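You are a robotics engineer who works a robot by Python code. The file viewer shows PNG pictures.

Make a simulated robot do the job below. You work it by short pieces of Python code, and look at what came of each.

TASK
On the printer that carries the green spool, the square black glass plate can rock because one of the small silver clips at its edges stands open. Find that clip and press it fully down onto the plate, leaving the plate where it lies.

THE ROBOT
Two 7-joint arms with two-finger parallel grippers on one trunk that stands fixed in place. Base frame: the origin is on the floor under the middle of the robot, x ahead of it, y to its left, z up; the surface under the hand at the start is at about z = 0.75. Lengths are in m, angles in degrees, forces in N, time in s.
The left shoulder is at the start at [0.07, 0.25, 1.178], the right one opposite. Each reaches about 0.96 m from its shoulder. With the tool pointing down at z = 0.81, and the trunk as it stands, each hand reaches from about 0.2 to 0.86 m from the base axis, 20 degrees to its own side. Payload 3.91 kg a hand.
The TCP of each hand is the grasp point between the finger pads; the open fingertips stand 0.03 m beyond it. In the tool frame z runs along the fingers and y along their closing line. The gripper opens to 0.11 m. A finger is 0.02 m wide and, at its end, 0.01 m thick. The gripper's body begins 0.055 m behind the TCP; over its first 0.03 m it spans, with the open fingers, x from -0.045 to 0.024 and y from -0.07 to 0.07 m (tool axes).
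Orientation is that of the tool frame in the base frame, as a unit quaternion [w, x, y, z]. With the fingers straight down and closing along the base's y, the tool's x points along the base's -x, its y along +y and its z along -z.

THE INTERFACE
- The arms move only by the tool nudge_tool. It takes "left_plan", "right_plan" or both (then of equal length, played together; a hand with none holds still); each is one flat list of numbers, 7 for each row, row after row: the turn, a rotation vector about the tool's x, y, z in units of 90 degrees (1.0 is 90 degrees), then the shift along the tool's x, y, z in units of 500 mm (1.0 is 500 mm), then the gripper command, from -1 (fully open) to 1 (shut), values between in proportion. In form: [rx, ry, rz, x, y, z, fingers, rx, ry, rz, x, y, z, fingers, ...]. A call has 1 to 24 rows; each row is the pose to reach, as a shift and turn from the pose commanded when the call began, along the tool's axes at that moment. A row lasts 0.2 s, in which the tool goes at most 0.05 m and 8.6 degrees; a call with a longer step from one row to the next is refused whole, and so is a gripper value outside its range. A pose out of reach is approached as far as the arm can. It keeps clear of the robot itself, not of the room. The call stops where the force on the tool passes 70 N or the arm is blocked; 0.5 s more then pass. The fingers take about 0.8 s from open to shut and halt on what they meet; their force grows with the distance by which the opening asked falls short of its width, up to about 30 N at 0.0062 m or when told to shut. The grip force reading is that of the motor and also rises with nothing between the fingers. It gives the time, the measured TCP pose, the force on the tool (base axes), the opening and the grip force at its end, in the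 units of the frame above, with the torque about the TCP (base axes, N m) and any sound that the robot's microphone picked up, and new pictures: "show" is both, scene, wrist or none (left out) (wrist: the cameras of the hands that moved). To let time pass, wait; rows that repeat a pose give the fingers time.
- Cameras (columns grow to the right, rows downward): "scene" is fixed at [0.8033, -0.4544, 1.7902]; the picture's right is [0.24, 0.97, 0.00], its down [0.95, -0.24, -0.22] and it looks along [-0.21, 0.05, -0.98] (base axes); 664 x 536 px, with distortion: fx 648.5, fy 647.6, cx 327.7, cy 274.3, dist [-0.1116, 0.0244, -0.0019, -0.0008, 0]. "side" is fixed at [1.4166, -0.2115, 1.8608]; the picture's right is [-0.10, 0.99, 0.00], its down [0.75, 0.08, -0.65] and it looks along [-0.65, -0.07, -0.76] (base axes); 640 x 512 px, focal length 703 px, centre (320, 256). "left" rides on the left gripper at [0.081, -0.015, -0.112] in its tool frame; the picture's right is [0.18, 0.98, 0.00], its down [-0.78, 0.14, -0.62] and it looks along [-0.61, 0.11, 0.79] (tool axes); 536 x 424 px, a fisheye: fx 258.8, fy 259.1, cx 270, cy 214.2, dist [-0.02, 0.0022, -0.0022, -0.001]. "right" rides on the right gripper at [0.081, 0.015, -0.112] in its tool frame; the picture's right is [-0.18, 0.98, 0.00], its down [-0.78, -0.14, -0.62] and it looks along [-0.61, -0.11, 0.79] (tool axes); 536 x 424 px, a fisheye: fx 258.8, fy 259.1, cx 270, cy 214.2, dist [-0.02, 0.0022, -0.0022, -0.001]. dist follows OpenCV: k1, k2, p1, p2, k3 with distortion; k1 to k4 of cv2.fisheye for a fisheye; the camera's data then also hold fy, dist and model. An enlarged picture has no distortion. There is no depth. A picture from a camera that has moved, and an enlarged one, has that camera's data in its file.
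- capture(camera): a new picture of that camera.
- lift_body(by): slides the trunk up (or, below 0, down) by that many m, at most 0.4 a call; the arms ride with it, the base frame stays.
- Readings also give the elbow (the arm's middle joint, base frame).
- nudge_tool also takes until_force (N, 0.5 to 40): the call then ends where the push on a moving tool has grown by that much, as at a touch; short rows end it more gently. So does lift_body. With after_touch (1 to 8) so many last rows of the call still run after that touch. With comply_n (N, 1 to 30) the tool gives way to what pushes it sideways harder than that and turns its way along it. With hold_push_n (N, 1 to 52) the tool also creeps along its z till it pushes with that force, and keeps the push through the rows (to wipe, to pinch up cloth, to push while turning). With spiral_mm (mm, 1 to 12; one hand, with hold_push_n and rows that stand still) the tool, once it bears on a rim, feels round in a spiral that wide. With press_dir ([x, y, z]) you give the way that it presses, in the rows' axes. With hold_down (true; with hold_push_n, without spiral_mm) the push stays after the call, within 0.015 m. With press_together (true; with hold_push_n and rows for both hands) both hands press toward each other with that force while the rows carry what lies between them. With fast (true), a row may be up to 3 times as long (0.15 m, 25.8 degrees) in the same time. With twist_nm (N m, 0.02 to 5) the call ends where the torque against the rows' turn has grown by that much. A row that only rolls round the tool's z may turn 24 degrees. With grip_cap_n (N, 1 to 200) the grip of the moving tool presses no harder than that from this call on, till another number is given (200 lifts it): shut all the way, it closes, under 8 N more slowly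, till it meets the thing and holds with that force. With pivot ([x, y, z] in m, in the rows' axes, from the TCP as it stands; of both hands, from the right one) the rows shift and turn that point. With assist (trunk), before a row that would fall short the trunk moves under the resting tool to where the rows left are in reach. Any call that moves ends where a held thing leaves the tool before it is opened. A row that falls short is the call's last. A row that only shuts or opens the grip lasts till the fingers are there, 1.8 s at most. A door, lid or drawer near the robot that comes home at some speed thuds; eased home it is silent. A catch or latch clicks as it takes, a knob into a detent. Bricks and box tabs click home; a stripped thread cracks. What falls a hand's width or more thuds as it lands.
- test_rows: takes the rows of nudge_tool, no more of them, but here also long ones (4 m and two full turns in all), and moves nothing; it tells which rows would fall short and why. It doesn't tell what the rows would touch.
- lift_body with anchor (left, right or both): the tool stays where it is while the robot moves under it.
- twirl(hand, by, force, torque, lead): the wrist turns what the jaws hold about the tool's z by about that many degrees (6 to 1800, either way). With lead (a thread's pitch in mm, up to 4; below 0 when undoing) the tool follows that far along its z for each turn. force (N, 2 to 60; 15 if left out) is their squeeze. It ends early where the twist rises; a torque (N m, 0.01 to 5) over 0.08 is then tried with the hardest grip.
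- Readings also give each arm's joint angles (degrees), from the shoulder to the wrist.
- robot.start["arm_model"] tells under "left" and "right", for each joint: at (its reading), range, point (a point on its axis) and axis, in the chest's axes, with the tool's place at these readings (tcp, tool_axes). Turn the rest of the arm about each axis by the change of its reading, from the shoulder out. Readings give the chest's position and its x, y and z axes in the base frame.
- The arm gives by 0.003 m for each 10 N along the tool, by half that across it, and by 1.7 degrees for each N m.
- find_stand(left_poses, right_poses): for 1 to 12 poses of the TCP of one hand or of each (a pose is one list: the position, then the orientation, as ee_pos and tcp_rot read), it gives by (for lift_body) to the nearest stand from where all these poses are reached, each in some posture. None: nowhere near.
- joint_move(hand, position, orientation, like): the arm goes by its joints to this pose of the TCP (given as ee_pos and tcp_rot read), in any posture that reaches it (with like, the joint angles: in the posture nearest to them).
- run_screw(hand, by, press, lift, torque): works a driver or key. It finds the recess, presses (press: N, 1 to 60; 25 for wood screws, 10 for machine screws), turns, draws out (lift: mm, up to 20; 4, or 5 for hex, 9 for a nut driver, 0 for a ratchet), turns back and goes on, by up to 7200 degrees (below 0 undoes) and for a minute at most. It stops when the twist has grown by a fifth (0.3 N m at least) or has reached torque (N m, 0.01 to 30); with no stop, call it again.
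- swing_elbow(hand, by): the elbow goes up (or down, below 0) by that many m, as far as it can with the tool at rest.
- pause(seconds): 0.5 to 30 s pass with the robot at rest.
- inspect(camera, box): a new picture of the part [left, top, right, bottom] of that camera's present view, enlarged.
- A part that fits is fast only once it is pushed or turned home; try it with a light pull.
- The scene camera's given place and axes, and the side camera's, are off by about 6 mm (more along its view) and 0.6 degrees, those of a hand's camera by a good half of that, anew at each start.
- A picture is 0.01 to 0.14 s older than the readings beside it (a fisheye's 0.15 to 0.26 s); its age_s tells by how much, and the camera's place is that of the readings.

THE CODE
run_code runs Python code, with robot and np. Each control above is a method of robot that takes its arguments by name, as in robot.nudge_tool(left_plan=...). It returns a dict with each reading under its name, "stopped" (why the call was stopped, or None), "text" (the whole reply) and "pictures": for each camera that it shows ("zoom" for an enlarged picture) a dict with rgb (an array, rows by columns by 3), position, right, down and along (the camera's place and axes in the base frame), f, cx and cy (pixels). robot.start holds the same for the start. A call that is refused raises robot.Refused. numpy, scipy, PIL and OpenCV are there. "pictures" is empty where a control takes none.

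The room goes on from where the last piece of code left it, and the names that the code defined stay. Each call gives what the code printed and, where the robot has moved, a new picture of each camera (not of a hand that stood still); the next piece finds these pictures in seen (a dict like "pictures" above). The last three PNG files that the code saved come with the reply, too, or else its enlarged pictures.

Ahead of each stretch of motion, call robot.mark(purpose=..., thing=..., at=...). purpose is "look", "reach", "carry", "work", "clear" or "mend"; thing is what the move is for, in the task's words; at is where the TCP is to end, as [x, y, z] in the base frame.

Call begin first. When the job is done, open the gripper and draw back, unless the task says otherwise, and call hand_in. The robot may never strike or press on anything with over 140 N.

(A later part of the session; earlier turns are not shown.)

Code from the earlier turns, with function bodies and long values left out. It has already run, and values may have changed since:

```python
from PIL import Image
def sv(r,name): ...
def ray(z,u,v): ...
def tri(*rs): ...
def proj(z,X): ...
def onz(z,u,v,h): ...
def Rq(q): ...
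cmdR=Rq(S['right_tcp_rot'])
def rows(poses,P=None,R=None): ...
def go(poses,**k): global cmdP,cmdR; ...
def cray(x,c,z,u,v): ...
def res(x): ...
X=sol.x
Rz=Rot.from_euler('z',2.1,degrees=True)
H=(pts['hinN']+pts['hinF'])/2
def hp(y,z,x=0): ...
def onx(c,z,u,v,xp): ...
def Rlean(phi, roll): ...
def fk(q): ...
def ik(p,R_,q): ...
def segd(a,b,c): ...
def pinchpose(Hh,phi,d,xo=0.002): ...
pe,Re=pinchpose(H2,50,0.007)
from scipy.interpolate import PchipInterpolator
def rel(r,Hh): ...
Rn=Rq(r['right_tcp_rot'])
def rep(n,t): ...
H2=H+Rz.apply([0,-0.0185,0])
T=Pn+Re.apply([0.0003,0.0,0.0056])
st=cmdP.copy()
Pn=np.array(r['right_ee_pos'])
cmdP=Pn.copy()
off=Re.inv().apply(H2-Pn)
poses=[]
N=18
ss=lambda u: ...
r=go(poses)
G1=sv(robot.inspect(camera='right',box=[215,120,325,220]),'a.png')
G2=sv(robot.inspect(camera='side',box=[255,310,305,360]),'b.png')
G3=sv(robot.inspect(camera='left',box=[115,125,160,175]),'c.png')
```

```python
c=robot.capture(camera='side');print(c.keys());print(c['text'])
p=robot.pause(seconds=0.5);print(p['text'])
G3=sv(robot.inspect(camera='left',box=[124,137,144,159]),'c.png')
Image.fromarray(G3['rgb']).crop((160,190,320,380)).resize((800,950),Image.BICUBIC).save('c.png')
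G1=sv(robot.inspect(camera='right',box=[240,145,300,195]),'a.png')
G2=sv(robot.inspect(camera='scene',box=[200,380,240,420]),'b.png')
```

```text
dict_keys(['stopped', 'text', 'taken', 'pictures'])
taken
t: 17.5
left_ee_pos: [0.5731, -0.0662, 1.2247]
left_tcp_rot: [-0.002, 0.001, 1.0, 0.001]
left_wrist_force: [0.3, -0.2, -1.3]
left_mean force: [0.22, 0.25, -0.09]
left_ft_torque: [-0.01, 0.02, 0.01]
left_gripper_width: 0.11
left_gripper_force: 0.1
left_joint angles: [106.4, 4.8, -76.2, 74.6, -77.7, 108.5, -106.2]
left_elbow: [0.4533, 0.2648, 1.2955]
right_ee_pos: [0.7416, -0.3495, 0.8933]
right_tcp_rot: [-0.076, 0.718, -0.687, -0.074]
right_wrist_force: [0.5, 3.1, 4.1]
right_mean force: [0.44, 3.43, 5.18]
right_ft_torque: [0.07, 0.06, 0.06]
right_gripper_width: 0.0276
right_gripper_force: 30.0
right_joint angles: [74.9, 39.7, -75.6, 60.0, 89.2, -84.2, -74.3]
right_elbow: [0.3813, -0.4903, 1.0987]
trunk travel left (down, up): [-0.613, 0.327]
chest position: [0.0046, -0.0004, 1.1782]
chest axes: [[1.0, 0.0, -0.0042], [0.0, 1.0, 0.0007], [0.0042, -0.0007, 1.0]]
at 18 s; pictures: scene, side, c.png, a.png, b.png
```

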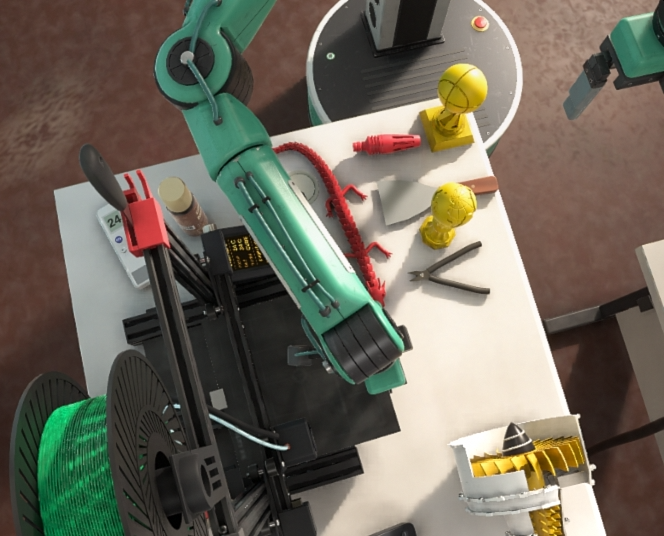

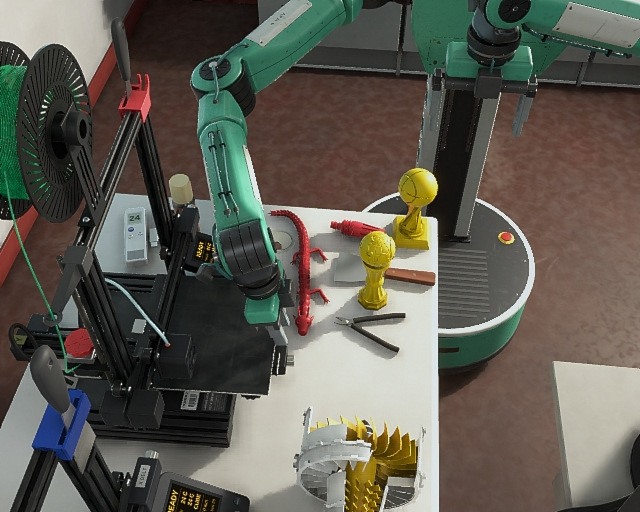

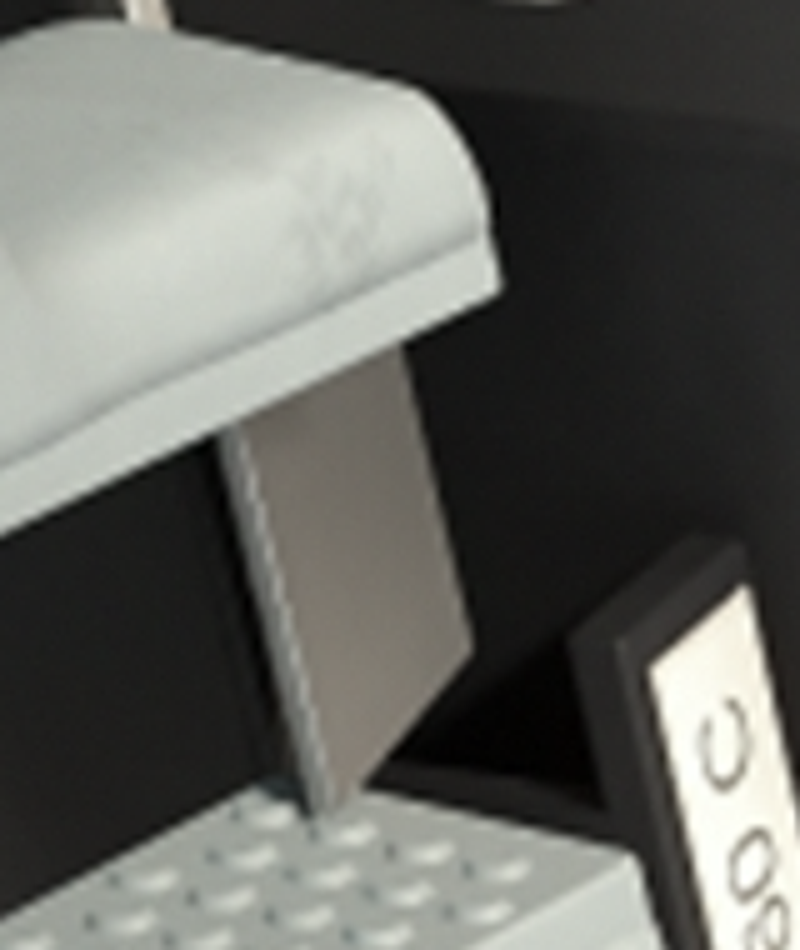

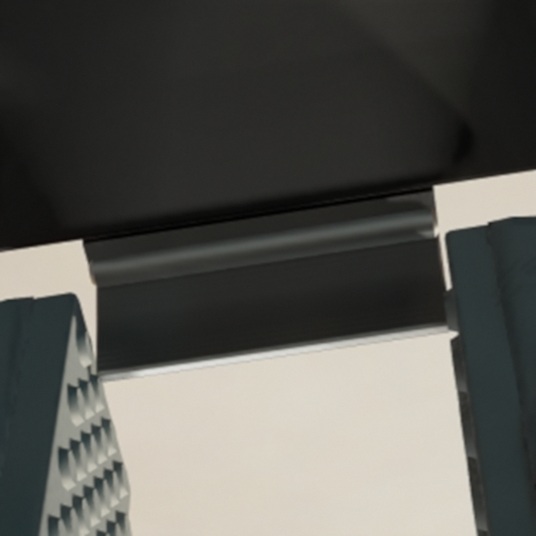

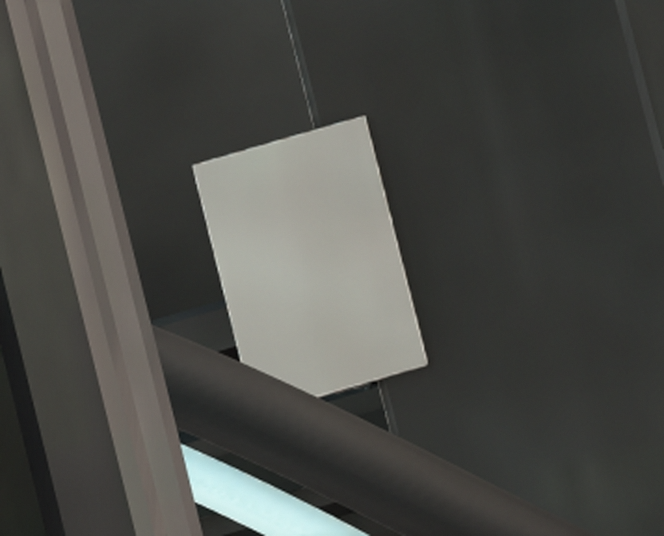

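```python
def gq(w): return 1-2*w/110
def tp(y,z,R_,x=0): return H+Rz.apply([x/1000,y/1000,z/1000])-R_.apply([0,0,0.03])
st=cmdP.copy();R1=cmdR
print('cmd tip',Rz.inv().apply(st+R1.apply([0,0,0.03])-H)*1000)
a=st+Rz.apply([0,0.0062,0.001])
poses=[(st+(a-st)*0.5,R1,1),(a,R1,1),(a,R1,gq(36))]
t0=Rz.inv().apply(a+R1.apply([0,0,0.03])-H)*1000
sp=PchipInterpolator([0,3,10,15],np.array([[t0[1],t0[2]],[3,20],[-5,21],[-6.3,9]]))
for i in range(1,16):
    s=np.clip((i-1)/12,0,1);s=0.8*s+0.2*(3*s*s-2*s**3)
    R_=Rlean(-12+2*s,90*(1-s))
    poses.append((tp(*sp(i),R_),R_,gq(36) if i<7 else gq(30)))
robot.mark(purpose='mend',thing='open silver clip',at=[float(v) for v in poses[-1][0]])
r=go(poses)
def tipnow(r): return np.round(Rz.inv().apply(np.array(r['right_ee_pos'])+Rq(r['right_tcp_rot']).apply([0,0,0.03])-H)*1000,1)
print(tipnow(r))
def look3():
    global G1,G2,G3
    G1=sv(robot.inspect(camera='right',box=[215,120,325,220]),'a.png')
    G2=sv(robot.inspect(camera='side',box=[252,312,302,362]),'b.png')
    G3=sv(robot.inspect(camera='scene',box=[200,380,240,420]),'c.png')
look3()
```

```text
cmd tip [0.3217 1.4198 3.6351]
t: 21.8
left_ee_pos: [0.5734, -0.0665, 1.2247]
left_tcp_rot: [-0.002, 0.001, 1.0, 0.001]
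left_wrist_force: [0.4, -0.6, 0.1]
left_ft_torque: [0.01, -0.03, -0.03]
left_gripper_width: 0.11
left_gripper_force: 0.0
left_joint angles: [106.4, 4.8, -76.1, 74.7, -77.7, 108.6, -106.2]
left_elbow: [0.4534, 0.263, 1.2955]
right_ee_pos: [0.7411, -0.3579, 0.8983]
right_tcp_rot: [-0.001, -0.018, 0.996, 0.086]
right_wrist_force: [-0.2, 0.2, -0.5]
right_ft_torque: [0.0, -0.02, 0.0]
right_gripper_width: 0.0299
right_gripper_force: 0.0
right_joint angles: [74.6, 39.6, -74.0, 60.1, 86.1, -86.2, 16.4]
right_elbow: [0.3799, -0.4912, 1.0978]
right joints allow a turn about the tool's z of: [150.0, -180.0]
trunk travel left (down, up): [-0.613, 0.327]
chest position: [0.0051, -0.0006, 1.1773]
chest axes: [[1.0, 0.0, -0.0047], [0.0, 1.0, 0.0014], [0.0047, -0.0014, 1.0]]
[ 0.  -6.7  9.6]
at 22 s; pictures: scene, right, side, a.png, b.png, c.png
```

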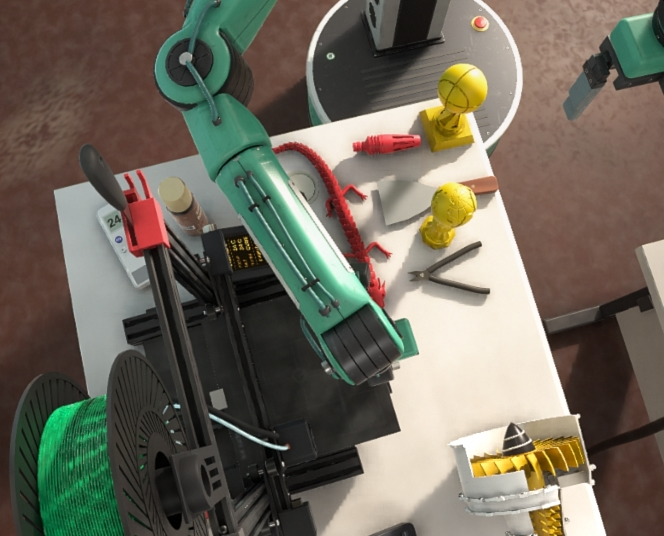

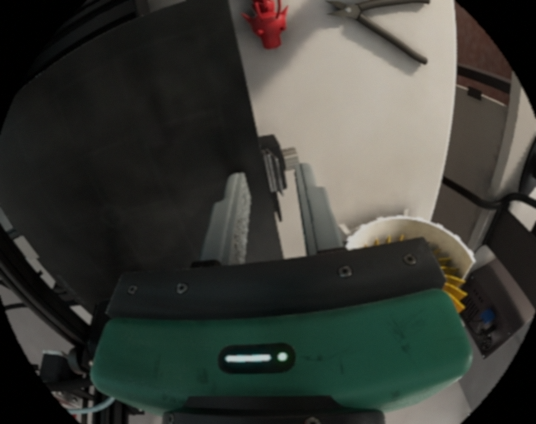

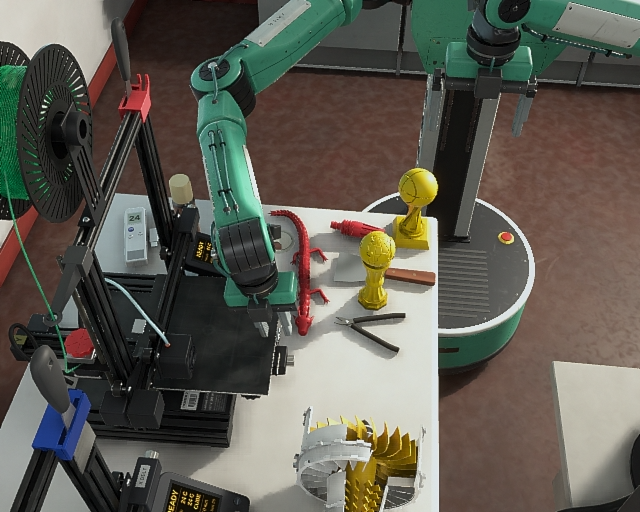

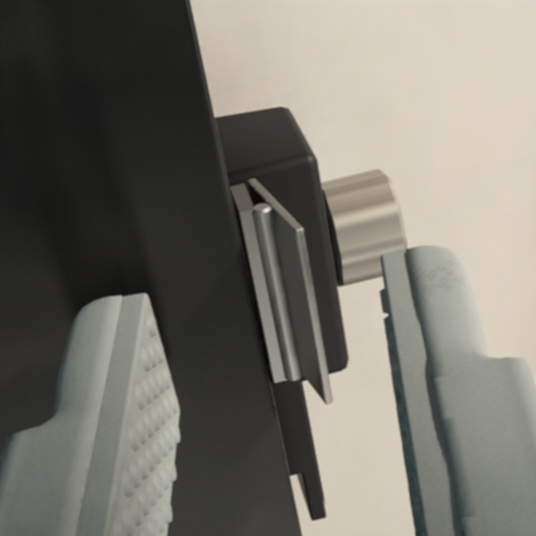

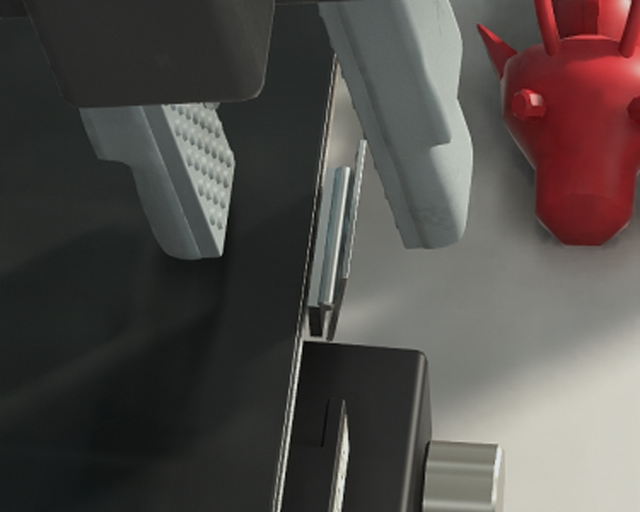

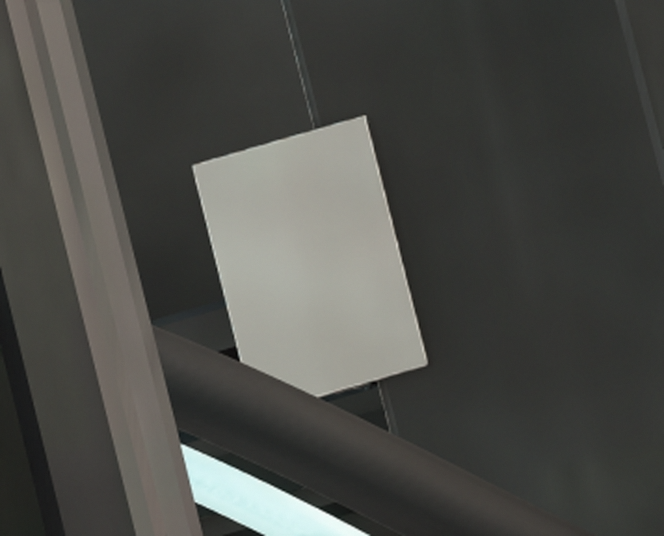

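```python
R2=Rlean(-10,0)
cmdP=np.array(r['right_ee_pos'])
robot.mark(purpose='work',thing='open silver clip',at=[float(v) for v in tp(-11,4,R2)])
r=go([(tp(y,z,R2),R2,gq(30)) for y,z in ((-9.5,8),(-11,5),(-11,2),(-10.7,-0.5),(-10.5,-2))],until_force=24)
print(tipnow(r))
look3()
```

```text
t: 23.0
left_ee_pos: [0.5735, -0.0674, 1.2257]
left_tcp_rot: [-0.002, 0.001, 1.0, 0.001]
left_wrist_force: [0.1, 0.4, 0.0]
left_ft_torque: [-0.01, 0.02, 0.02]
left_gripper_width: 0.11
left_gripper_force: 0.0
left_joint angles: [106.3, 4.8, -76.2, 74.6, -77.7, 108.5, -106.3]
left_elbow: [0.451, 0.2629, 1.2946]
right_ee_pos: [0.7409, -0.3621, 0.8938]
right_tcp_rot: [0.001, -0.02, 0.996, 0.084]
right_wrist_force: [-2.1, -0.4, 14.0]
right_ft_torque: [-0.26, 0.08, -0.01]
right_gripper_width: 0.0295
right_gripper_force: 0.0
right_joint angles: [75.0, 39.6, -75.6, 59.1, 86.9, -85.1, 15.5]
right_elbow: [0.3829, -0.49, 1.0986]
right joints allow a turn about the tool's z of: [150.0, -180.0]
trunk travel left (down, up): [-0.613, 0.327]
chest position: [0.0032, -0.001, 1.1781]
chest axes: [[1.0, -0.0001, -0.0029], [0.0001, 1.0, 0.0008], [0.0029, -0.0008, 1.0]]
[ -0.2 -11.    5.1]
at 23 s; pictures: scene, right, side, a.png, b.png, c.png
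```

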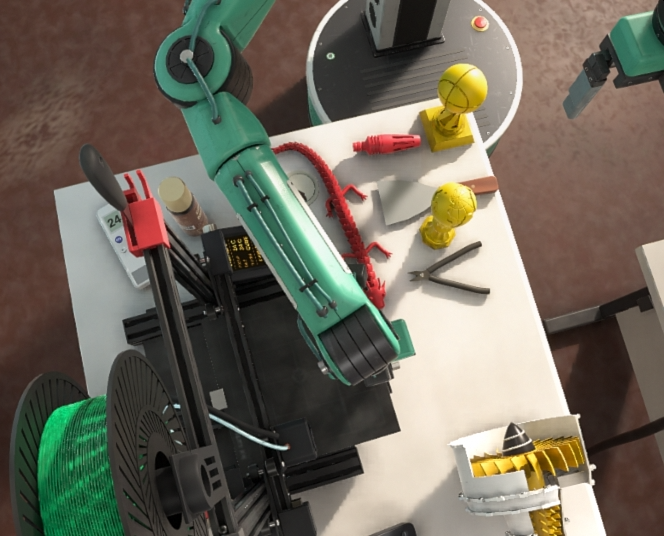

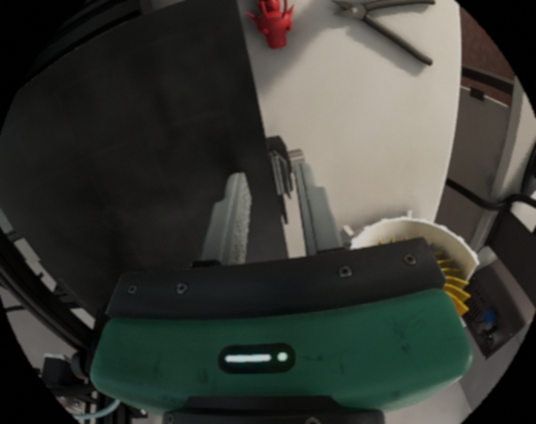

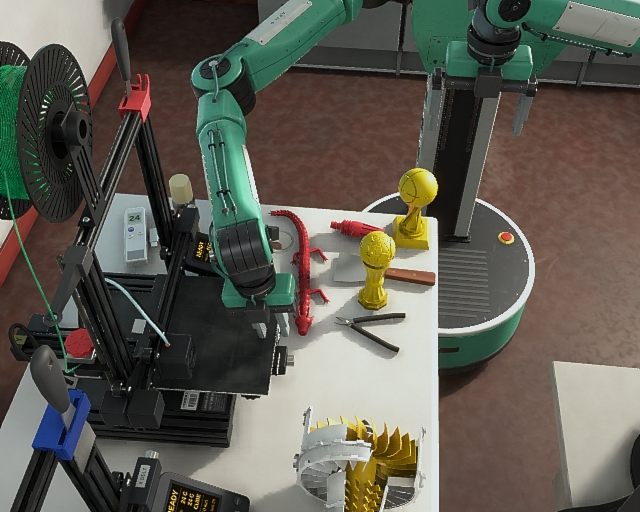

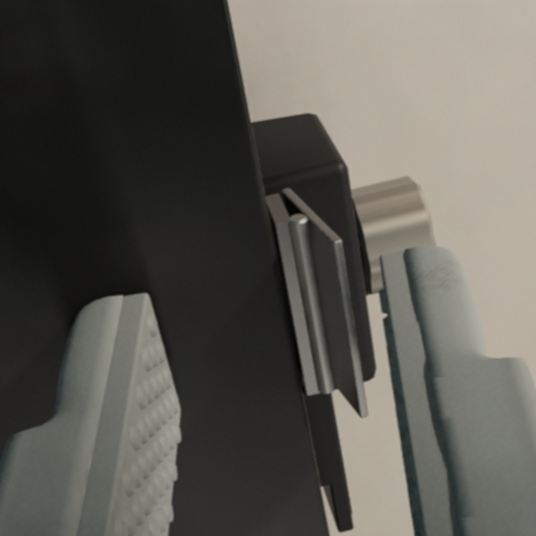

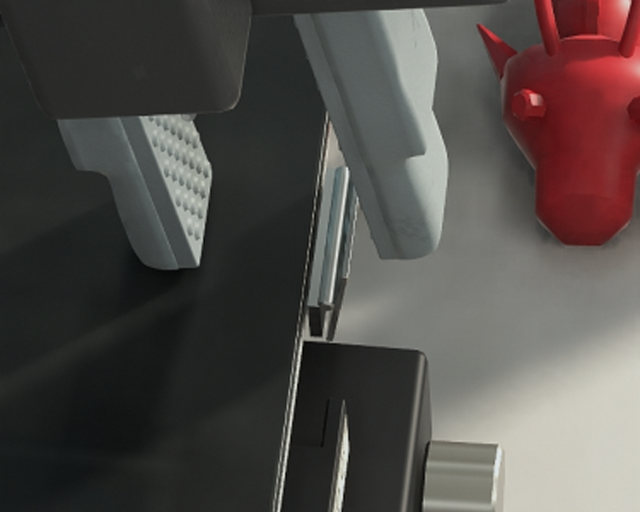

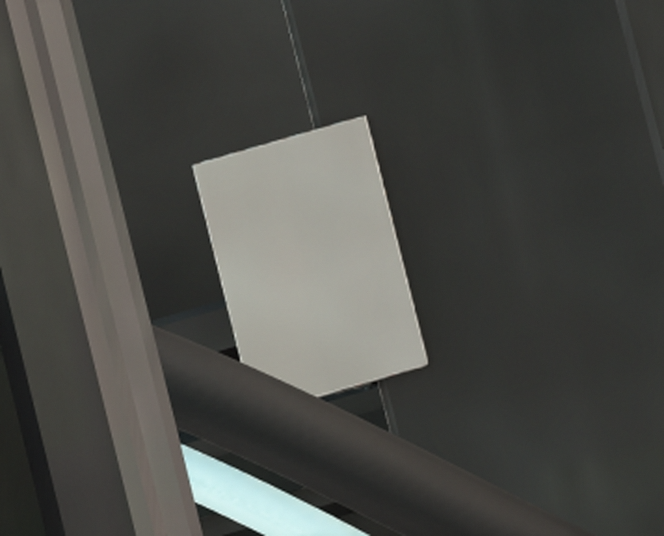

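```python
print('side  pad',onx('side',G2,378,258,9.6),'inner',onx('side',G2,199,266,9.6),'hinge',onx('side',G2,326,305,13.8),'top',onx('side',G2,345,279,13.8))
print('right pad',onx('right',G1,382,256,-10),'inner',onx('right',G1,148,293,-10),'hinge',onx('right',G1,297,218,-13.8),'top',onx('right',G1,338,241,-13.8))
G4=sv(robot.inspect(camera='left',box=[115,128,150,168]),'a.png')
```

```text
side  pad [9.6  4.76 9.27] inner [  9.6  -25.3    3.61] hinge [13.8  -3.75  0.71] top [13.8  -0.29  8.75]
right pad [-10.     3.62  10.16] inner [-10.   -26.48   4.98] hinge [-13.8   -5.28   1.69] top [-13.8   -1.74  10.79]
at 23 s; pictures: a.png
```

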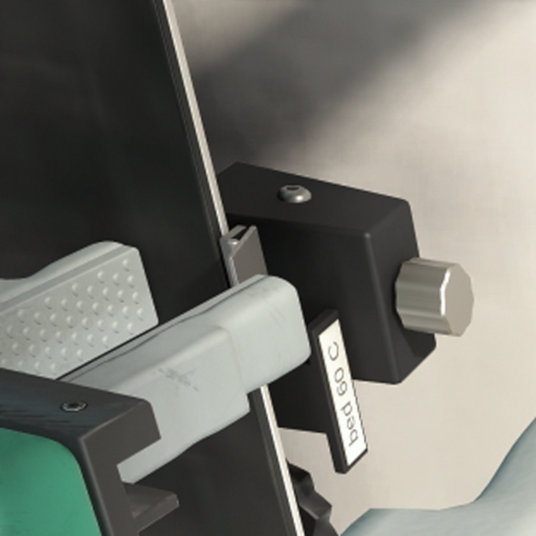

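```python
def bp(yc,zc,al,w):
    R_=Rlean(-al,0);L=w/2+9;a=np.radians(al)
    return (tp(yc+L*np.cos(a),zc+L*np.sin(a),R_),R_,gq(w))
poses=[bp(-34,-8.5,9.2,30),bp(-34,-10,8.7,30),bp(-34,-10,8.7,26.5),bp(-34.3,-10,8.7,23.2),bp(-34.3,-10,8.7,19.9),bp(-34,-10,8.7,16.6)]
robot.mark(purpose='work',thing='open silver clip',at=[float(v) for v in poses[-1][0]])
r=go(poses)
print(tipnow(r))
look3()
```

```text
t: 24.4
left_ee_pos: [0.5734, -0.067, 1.2257]
left_tcp_rot: [-0.002, 0.001, 1.0, 0.001]
left_wrist_force: [-0.4, 0.2, -0.5]
left_ft_torque: [-0.01, 0.0, -0.02]
left_gripper_width: 0.11
left_gripper_force: 0.2
left_joint angles: [106.3, 4.7, -76.3, 74.4, -77.8, 108.5, -106.5]
left_elbow: [0.451, 0.2635, 1.297]
right_ee_pos: [0.7412, -0.3661, 0.8922]
right_tcp_rot: [0.0, -0.018, 0.997, 0.077]
right_wrist_force: [-3.6, 1.7, 21.7]
right_ft_torque: [-0.24, 0.19, -0.06]
right_gripper_width: 0.0163
right_gripper_force: 0.0
right_joint angles: [75.0, 39.5, -75.8, 58.6, 86.1, -85.1, 15.3]
right_elbow: [0.3818, -0.4881, 1.0967]
right joints allow a turn about the tool's z of: [160.0, -180.0]
trunk travel left (down, up): [-0.613, 0.327]
chest position: [0.0021, -0.0003, 1.1784]
chest axes: [[1.0, 0.0001, -0.0019], [-0.0001, 1.0, 0.0002], [0.0019, -0.0002, 1.0]]
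[ -0.1 -15.4   3.4]
at 24 s; pictures: scene, right, side, a.png, b.png, c.png
```

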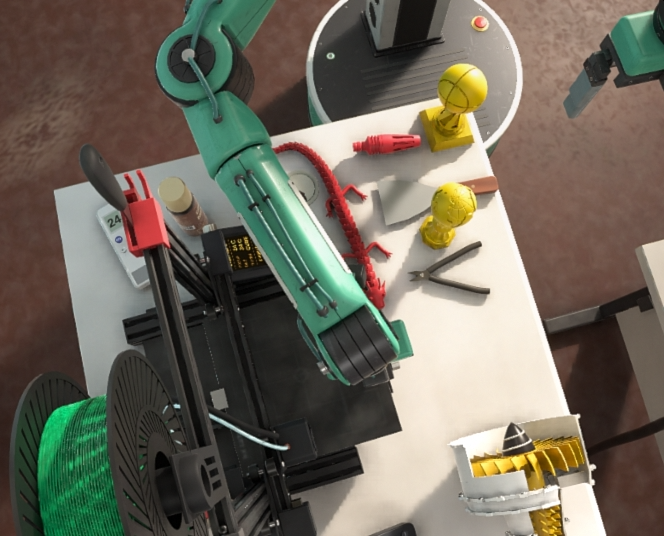

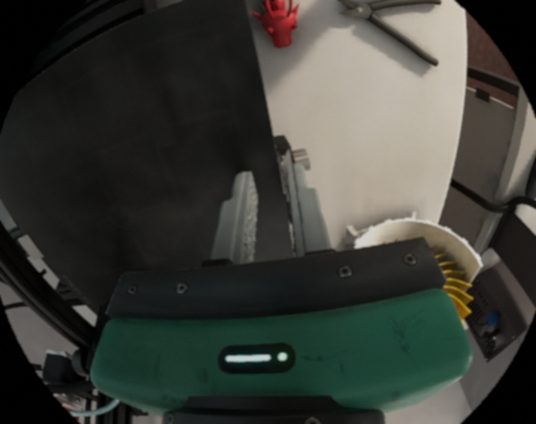

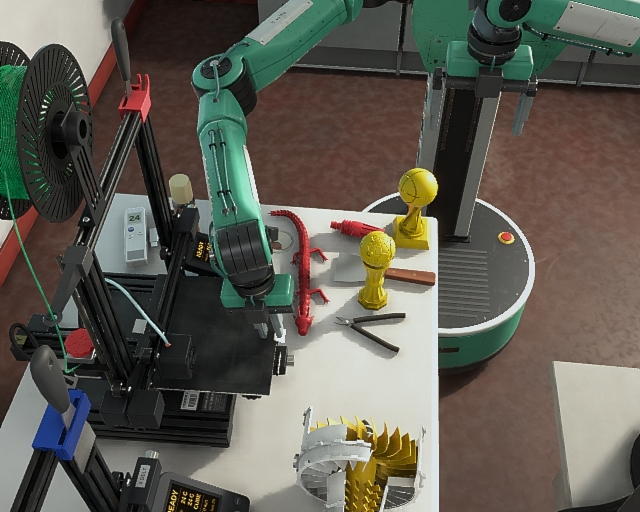

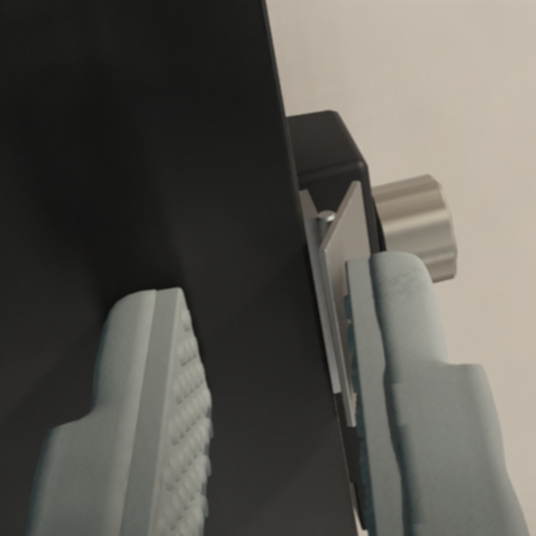

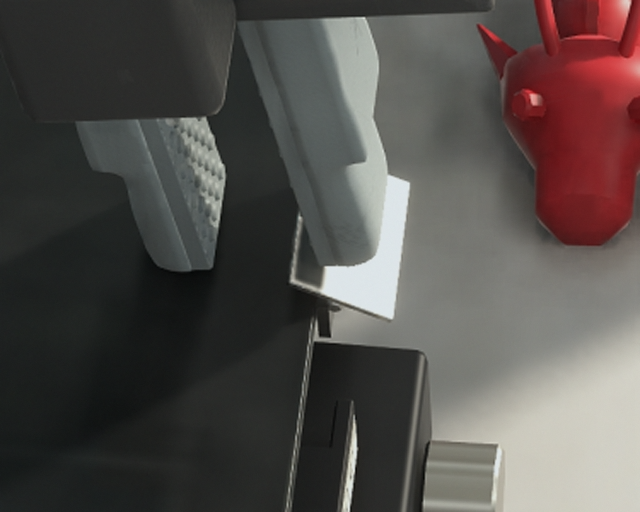

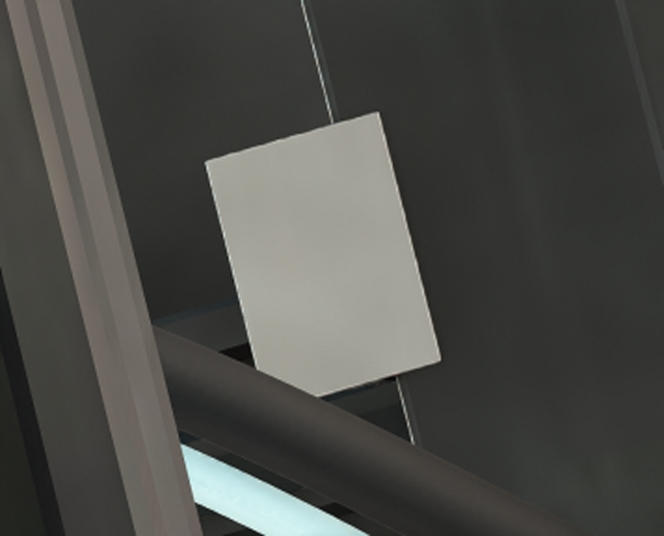

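```python
poses=[bp(-34,-10,7.8,13.3),bp(-34,-9.7,6,10),bp(-33.7,-9,3.5,10),bp(-33.5,-8.5,1.5,10),bp(-33.3,-8.3,0.6,10)]
robot.mark(purpose='work',thing='open silver clip',at=[float(v) for v in poses[-1][0]])
r=go(poses)
print(tipnow(r))
look3()
```

```text
t: 25.5
left_ee_pos: [0.5736, -0.0672, 1.2258]
left_tcp_rot: [-0.002, 0.001, 1.0, 0.001]
left_wrist_force: [-0.8, -1.0, -0.3]
left_ft_torque: [0.02, 0.02, 0.02]
left_gripper_width: 0.11
left_gripper_force: 0.1
left_joint angles: [106.3, 4.7, -76.2, 74.4, -77.8, 108.5, -106.4]
left_elbow: [0.451, 0.2635, 1.297]
right_ee_pos: [0.7412, -0.3649, 0.8906]
right_tcp_rot: [0.001, -0.017, 1.0, 0.012]
right_wrist_force: [-1.0, 0.1, 17.0]
right_ft_torque: [0.14, 0.14, -0.02]
right_gripper_width: 0.0103
right_gripper_force: 0.6
right_joint angles: [76.3, 38.6, -78.7, 60.6, 80.6, -86.4, 19.1]
right_elbow: [0.39, -0.4835, 1.1046]
right joints allow a turn about the tool's z of: [150.0, -190.0]
trunk travel left (down, up): [-0.613, 0.327]
chest position: [0.0025, -0.0, 1.1786]
chest axes: [[1.0, -0.0002, -0.0025], [0.0002, 1.0, 0.0003], [0.0025, -0.0003, 1.0]]
[ -0.1 -18.1   1.4]
at 25 s; pictures: scene, right, side, a.png, b.png, c.png
```

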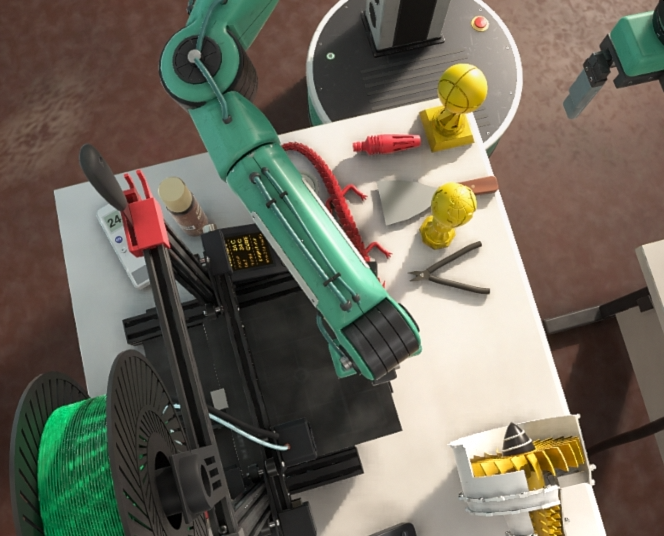

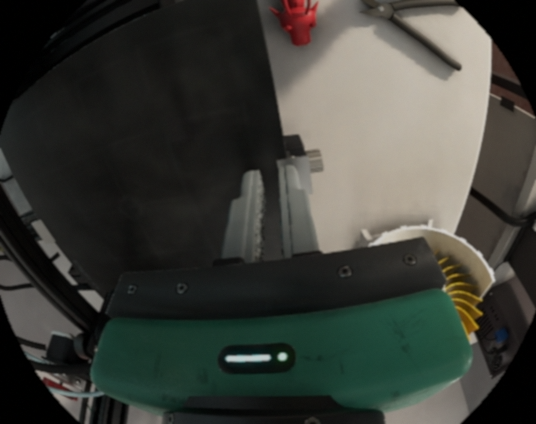

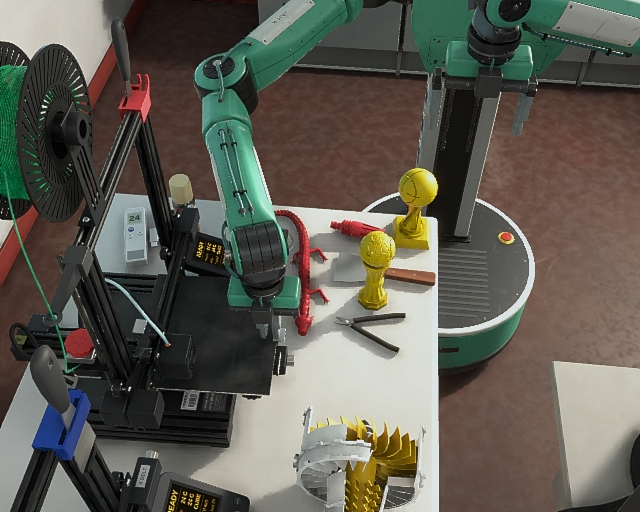

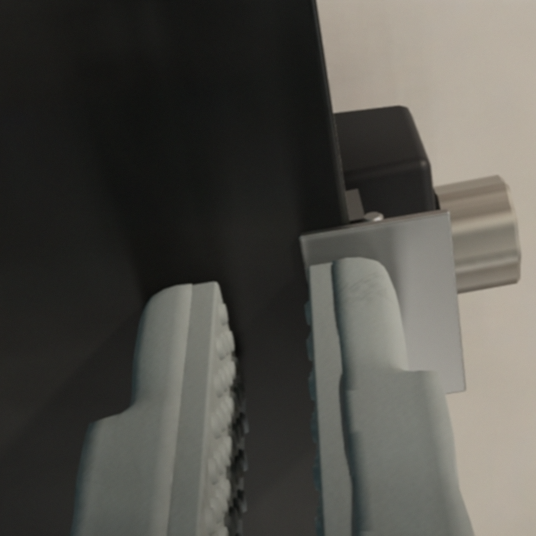

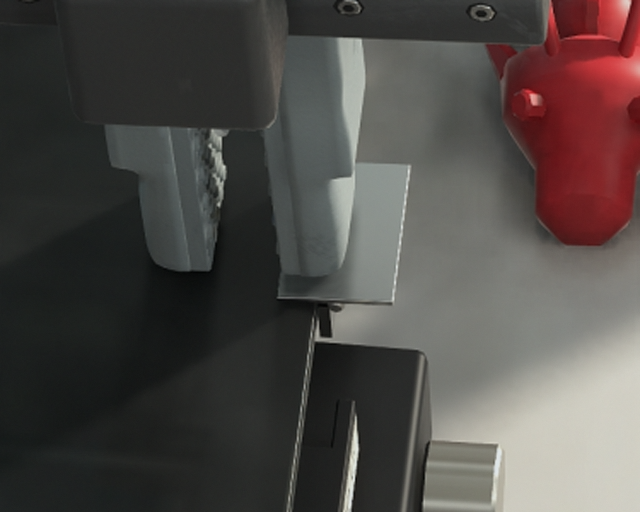

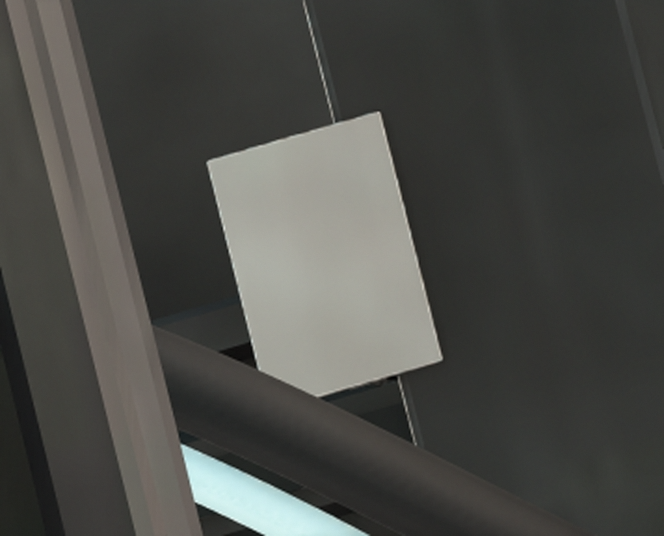

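```python
a_,b_=onx('side',G2,278,298,13.8),onx('side',G2,393,302.5,13.8);ang=np.degrees(np.arctan2(a_[2]-b_[2],b_[1]-a_[1]))
c_,d_=onx('right',G1,301,237,-13.8),onx('right',G1,449,212,-13.8);ang2=np.degrees(np.arctan2(c_[2]-d_[2],d_[1]-c_[1]))
print('flap angle',ang,ang2)
if abs(ang+ang2)/2<5:
    sp=PchipInterpolator([0,1,2,4,7,9],np.array([[0,-19.3,-8.1],[0,-19.3,3],[0,-19,20],[-10,-5,75],[-65,45,150],[-90,60,170]]))
    poses=[]
    for i in range(1,10):
        x,y,z=sp(i);R_=Rlean(-0.6*(1-i/9),0)
        poses.append((tp(y,z,R_,x),R_,gq(10+100*np.clip((i-3)/5,0,1))))
    robot.mark(purpose='clear',thing='silver clip',at=[float(v) for v in poses[-1][0]])
    r=go(poses)
    K1=sv(robot.inspect(camera='scene',box=[200,250,440,480]),'a.png')
    K2=sv(robot.inspect(camera='side',box=[262,320,292,350]),'b.png')
    K3=sv(robot.inspect(camera='side',box=[130,255,320,420]),'c.png')
```

```text
flap angle -2.4169905732423858 -0.8596792258861494
t: 27.7
left_ee_pos: [0.5742, -0.0675, 1.2249]
left_tcp_rot: [-0.002, 0.001, 1.0, 0.001]
left_wrist_force: [0.3, 0.5, 0.3]
left_ft_torque: [0.01, 0.0, 0.0]
left_gripper_width: 0.11
left_gripper_force: 0.1
left_joint angles: [106.4, 4.8, -76.2, 74.7, -77.7, 108.5, -106.2]
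left_elbow: [0.4538, 0.2642, 1.2941]
right_ee_pos: [0.6468, -0.2913, 1.0599]
right_tcp_rot: [0.0, -0.017, 1.0, -0.001]
right_wrist_force: [0.4, 0.2, 0.4]
right_ft_torque: [-0.03, 0.01, 0.0]
right_gripper_width: 0.11
right_gripper_force: 0.1
right_joint angles: [87.0, 45.3, -74.3, 89.1, 87.3, -103.4, 41.3]
right_elbow: [0.3652, -0.52, 1.1676]
right joints allow a turn about the tool's z of: [130.0, -210.0]
trunk travel left (down, up): [-0.613, 0.327]
chest position: [0.0052, -0.0019, 1.1785]
chest axes: [[1.0, 0.0, -0.0044], [0.0, 1.0, 0.0012], [0.0044, -0.0012, 1.0]]
at 28 s; pictures: scene, right, side, a.png, b.png, c.png
```

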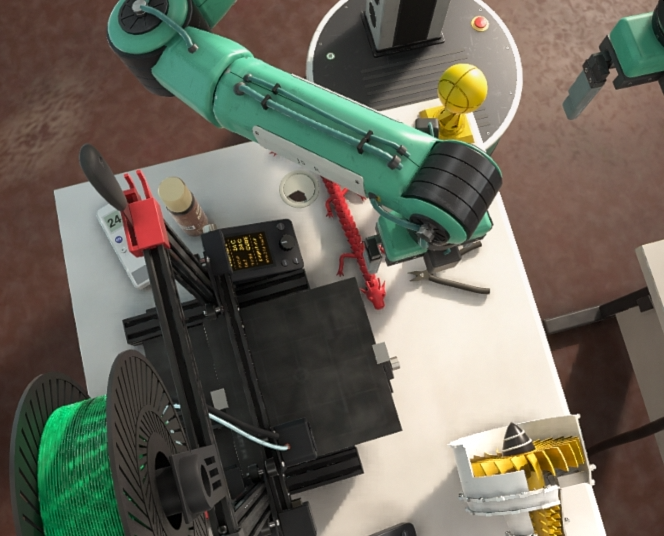

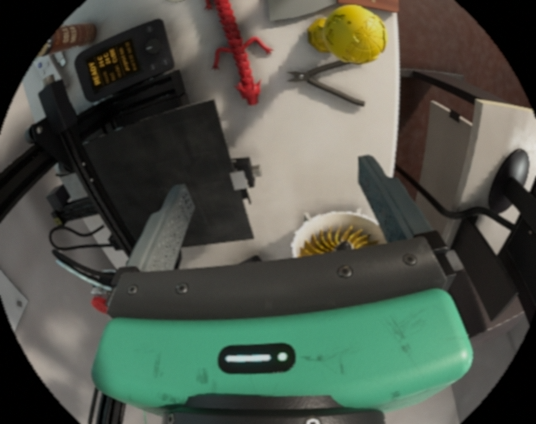

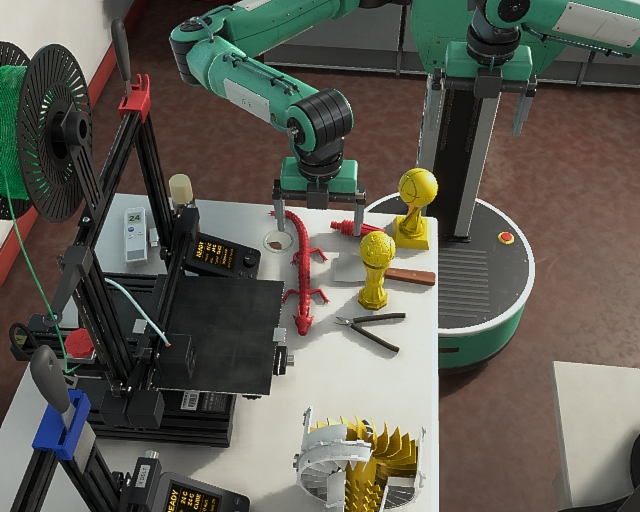

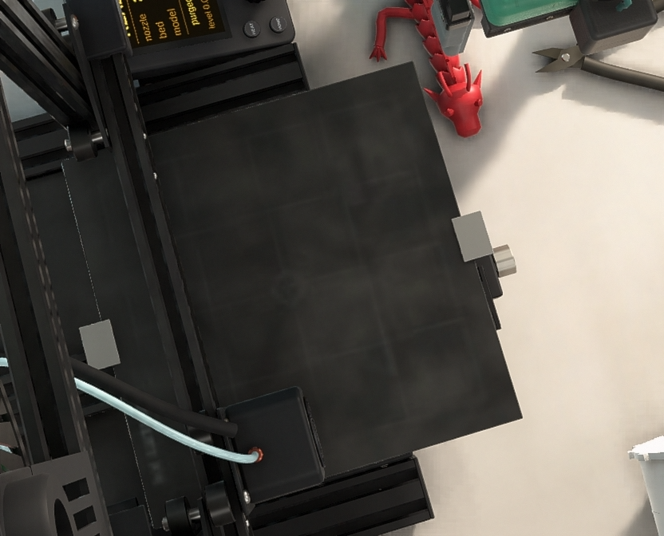

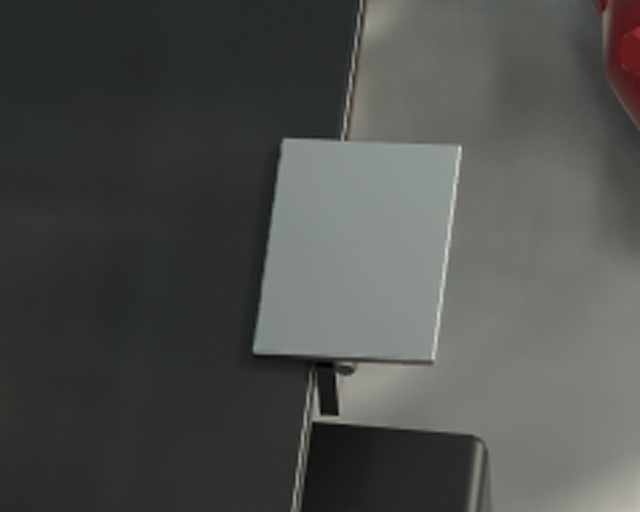

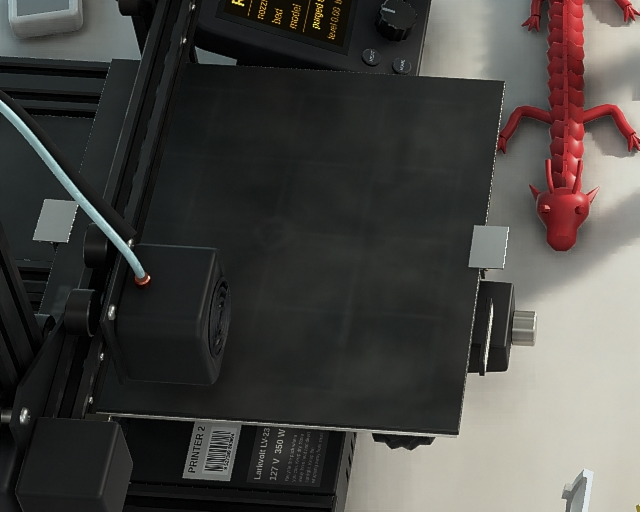

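```python
a_,b_=onx('side',K2,254,353,13.8),onx('side',K2,434,360,13.8);print(a_,b_,np.degrees(np.arctan2(a_[2]-b_[2],b_[1]-a_[1])))
K4=sv(robot.inspect(camera='side',box=[124,312,154,342]),'a.png')
K5=sv(robot.inspect(camera='left',box=[124,137,144,159]),'b.png')
K6=sv(robot.inspect(camera='right',box=[220,155,265,200]),'c.png')
```

```text
[ 13.8  -11.74   2.  ] [13.8   7.47  2.82] -2.4442495928441503
at 28 s; pictures: a.png, b.png, c.png
```

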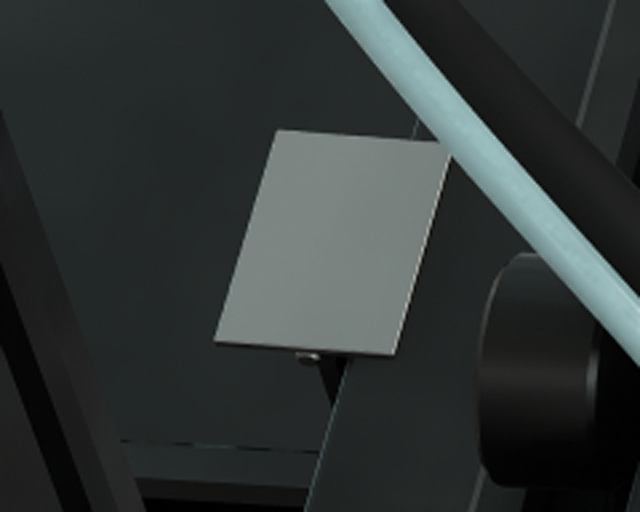

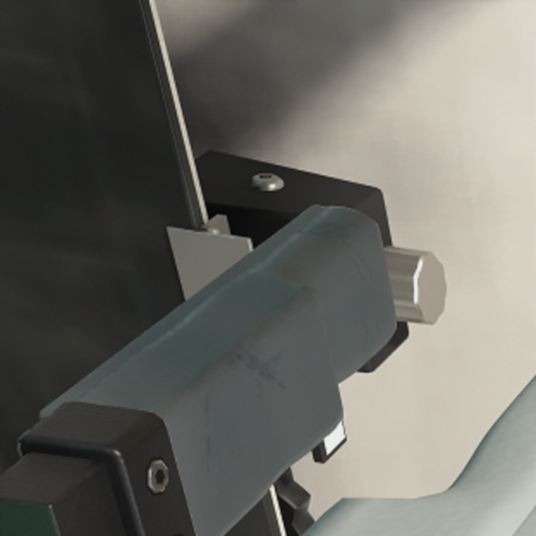

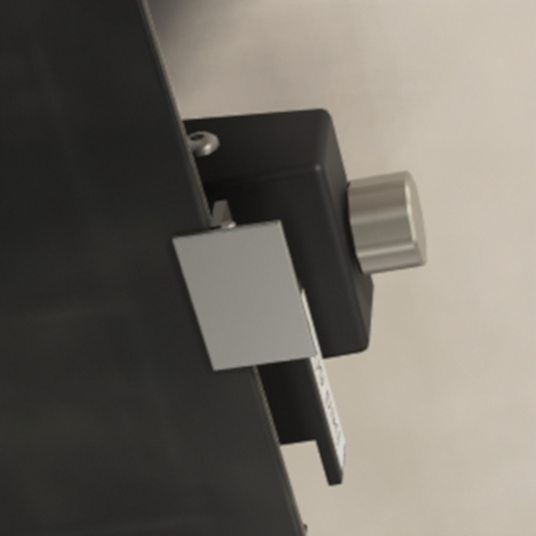

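Request:
hand_in()

```text
Handed in.
```

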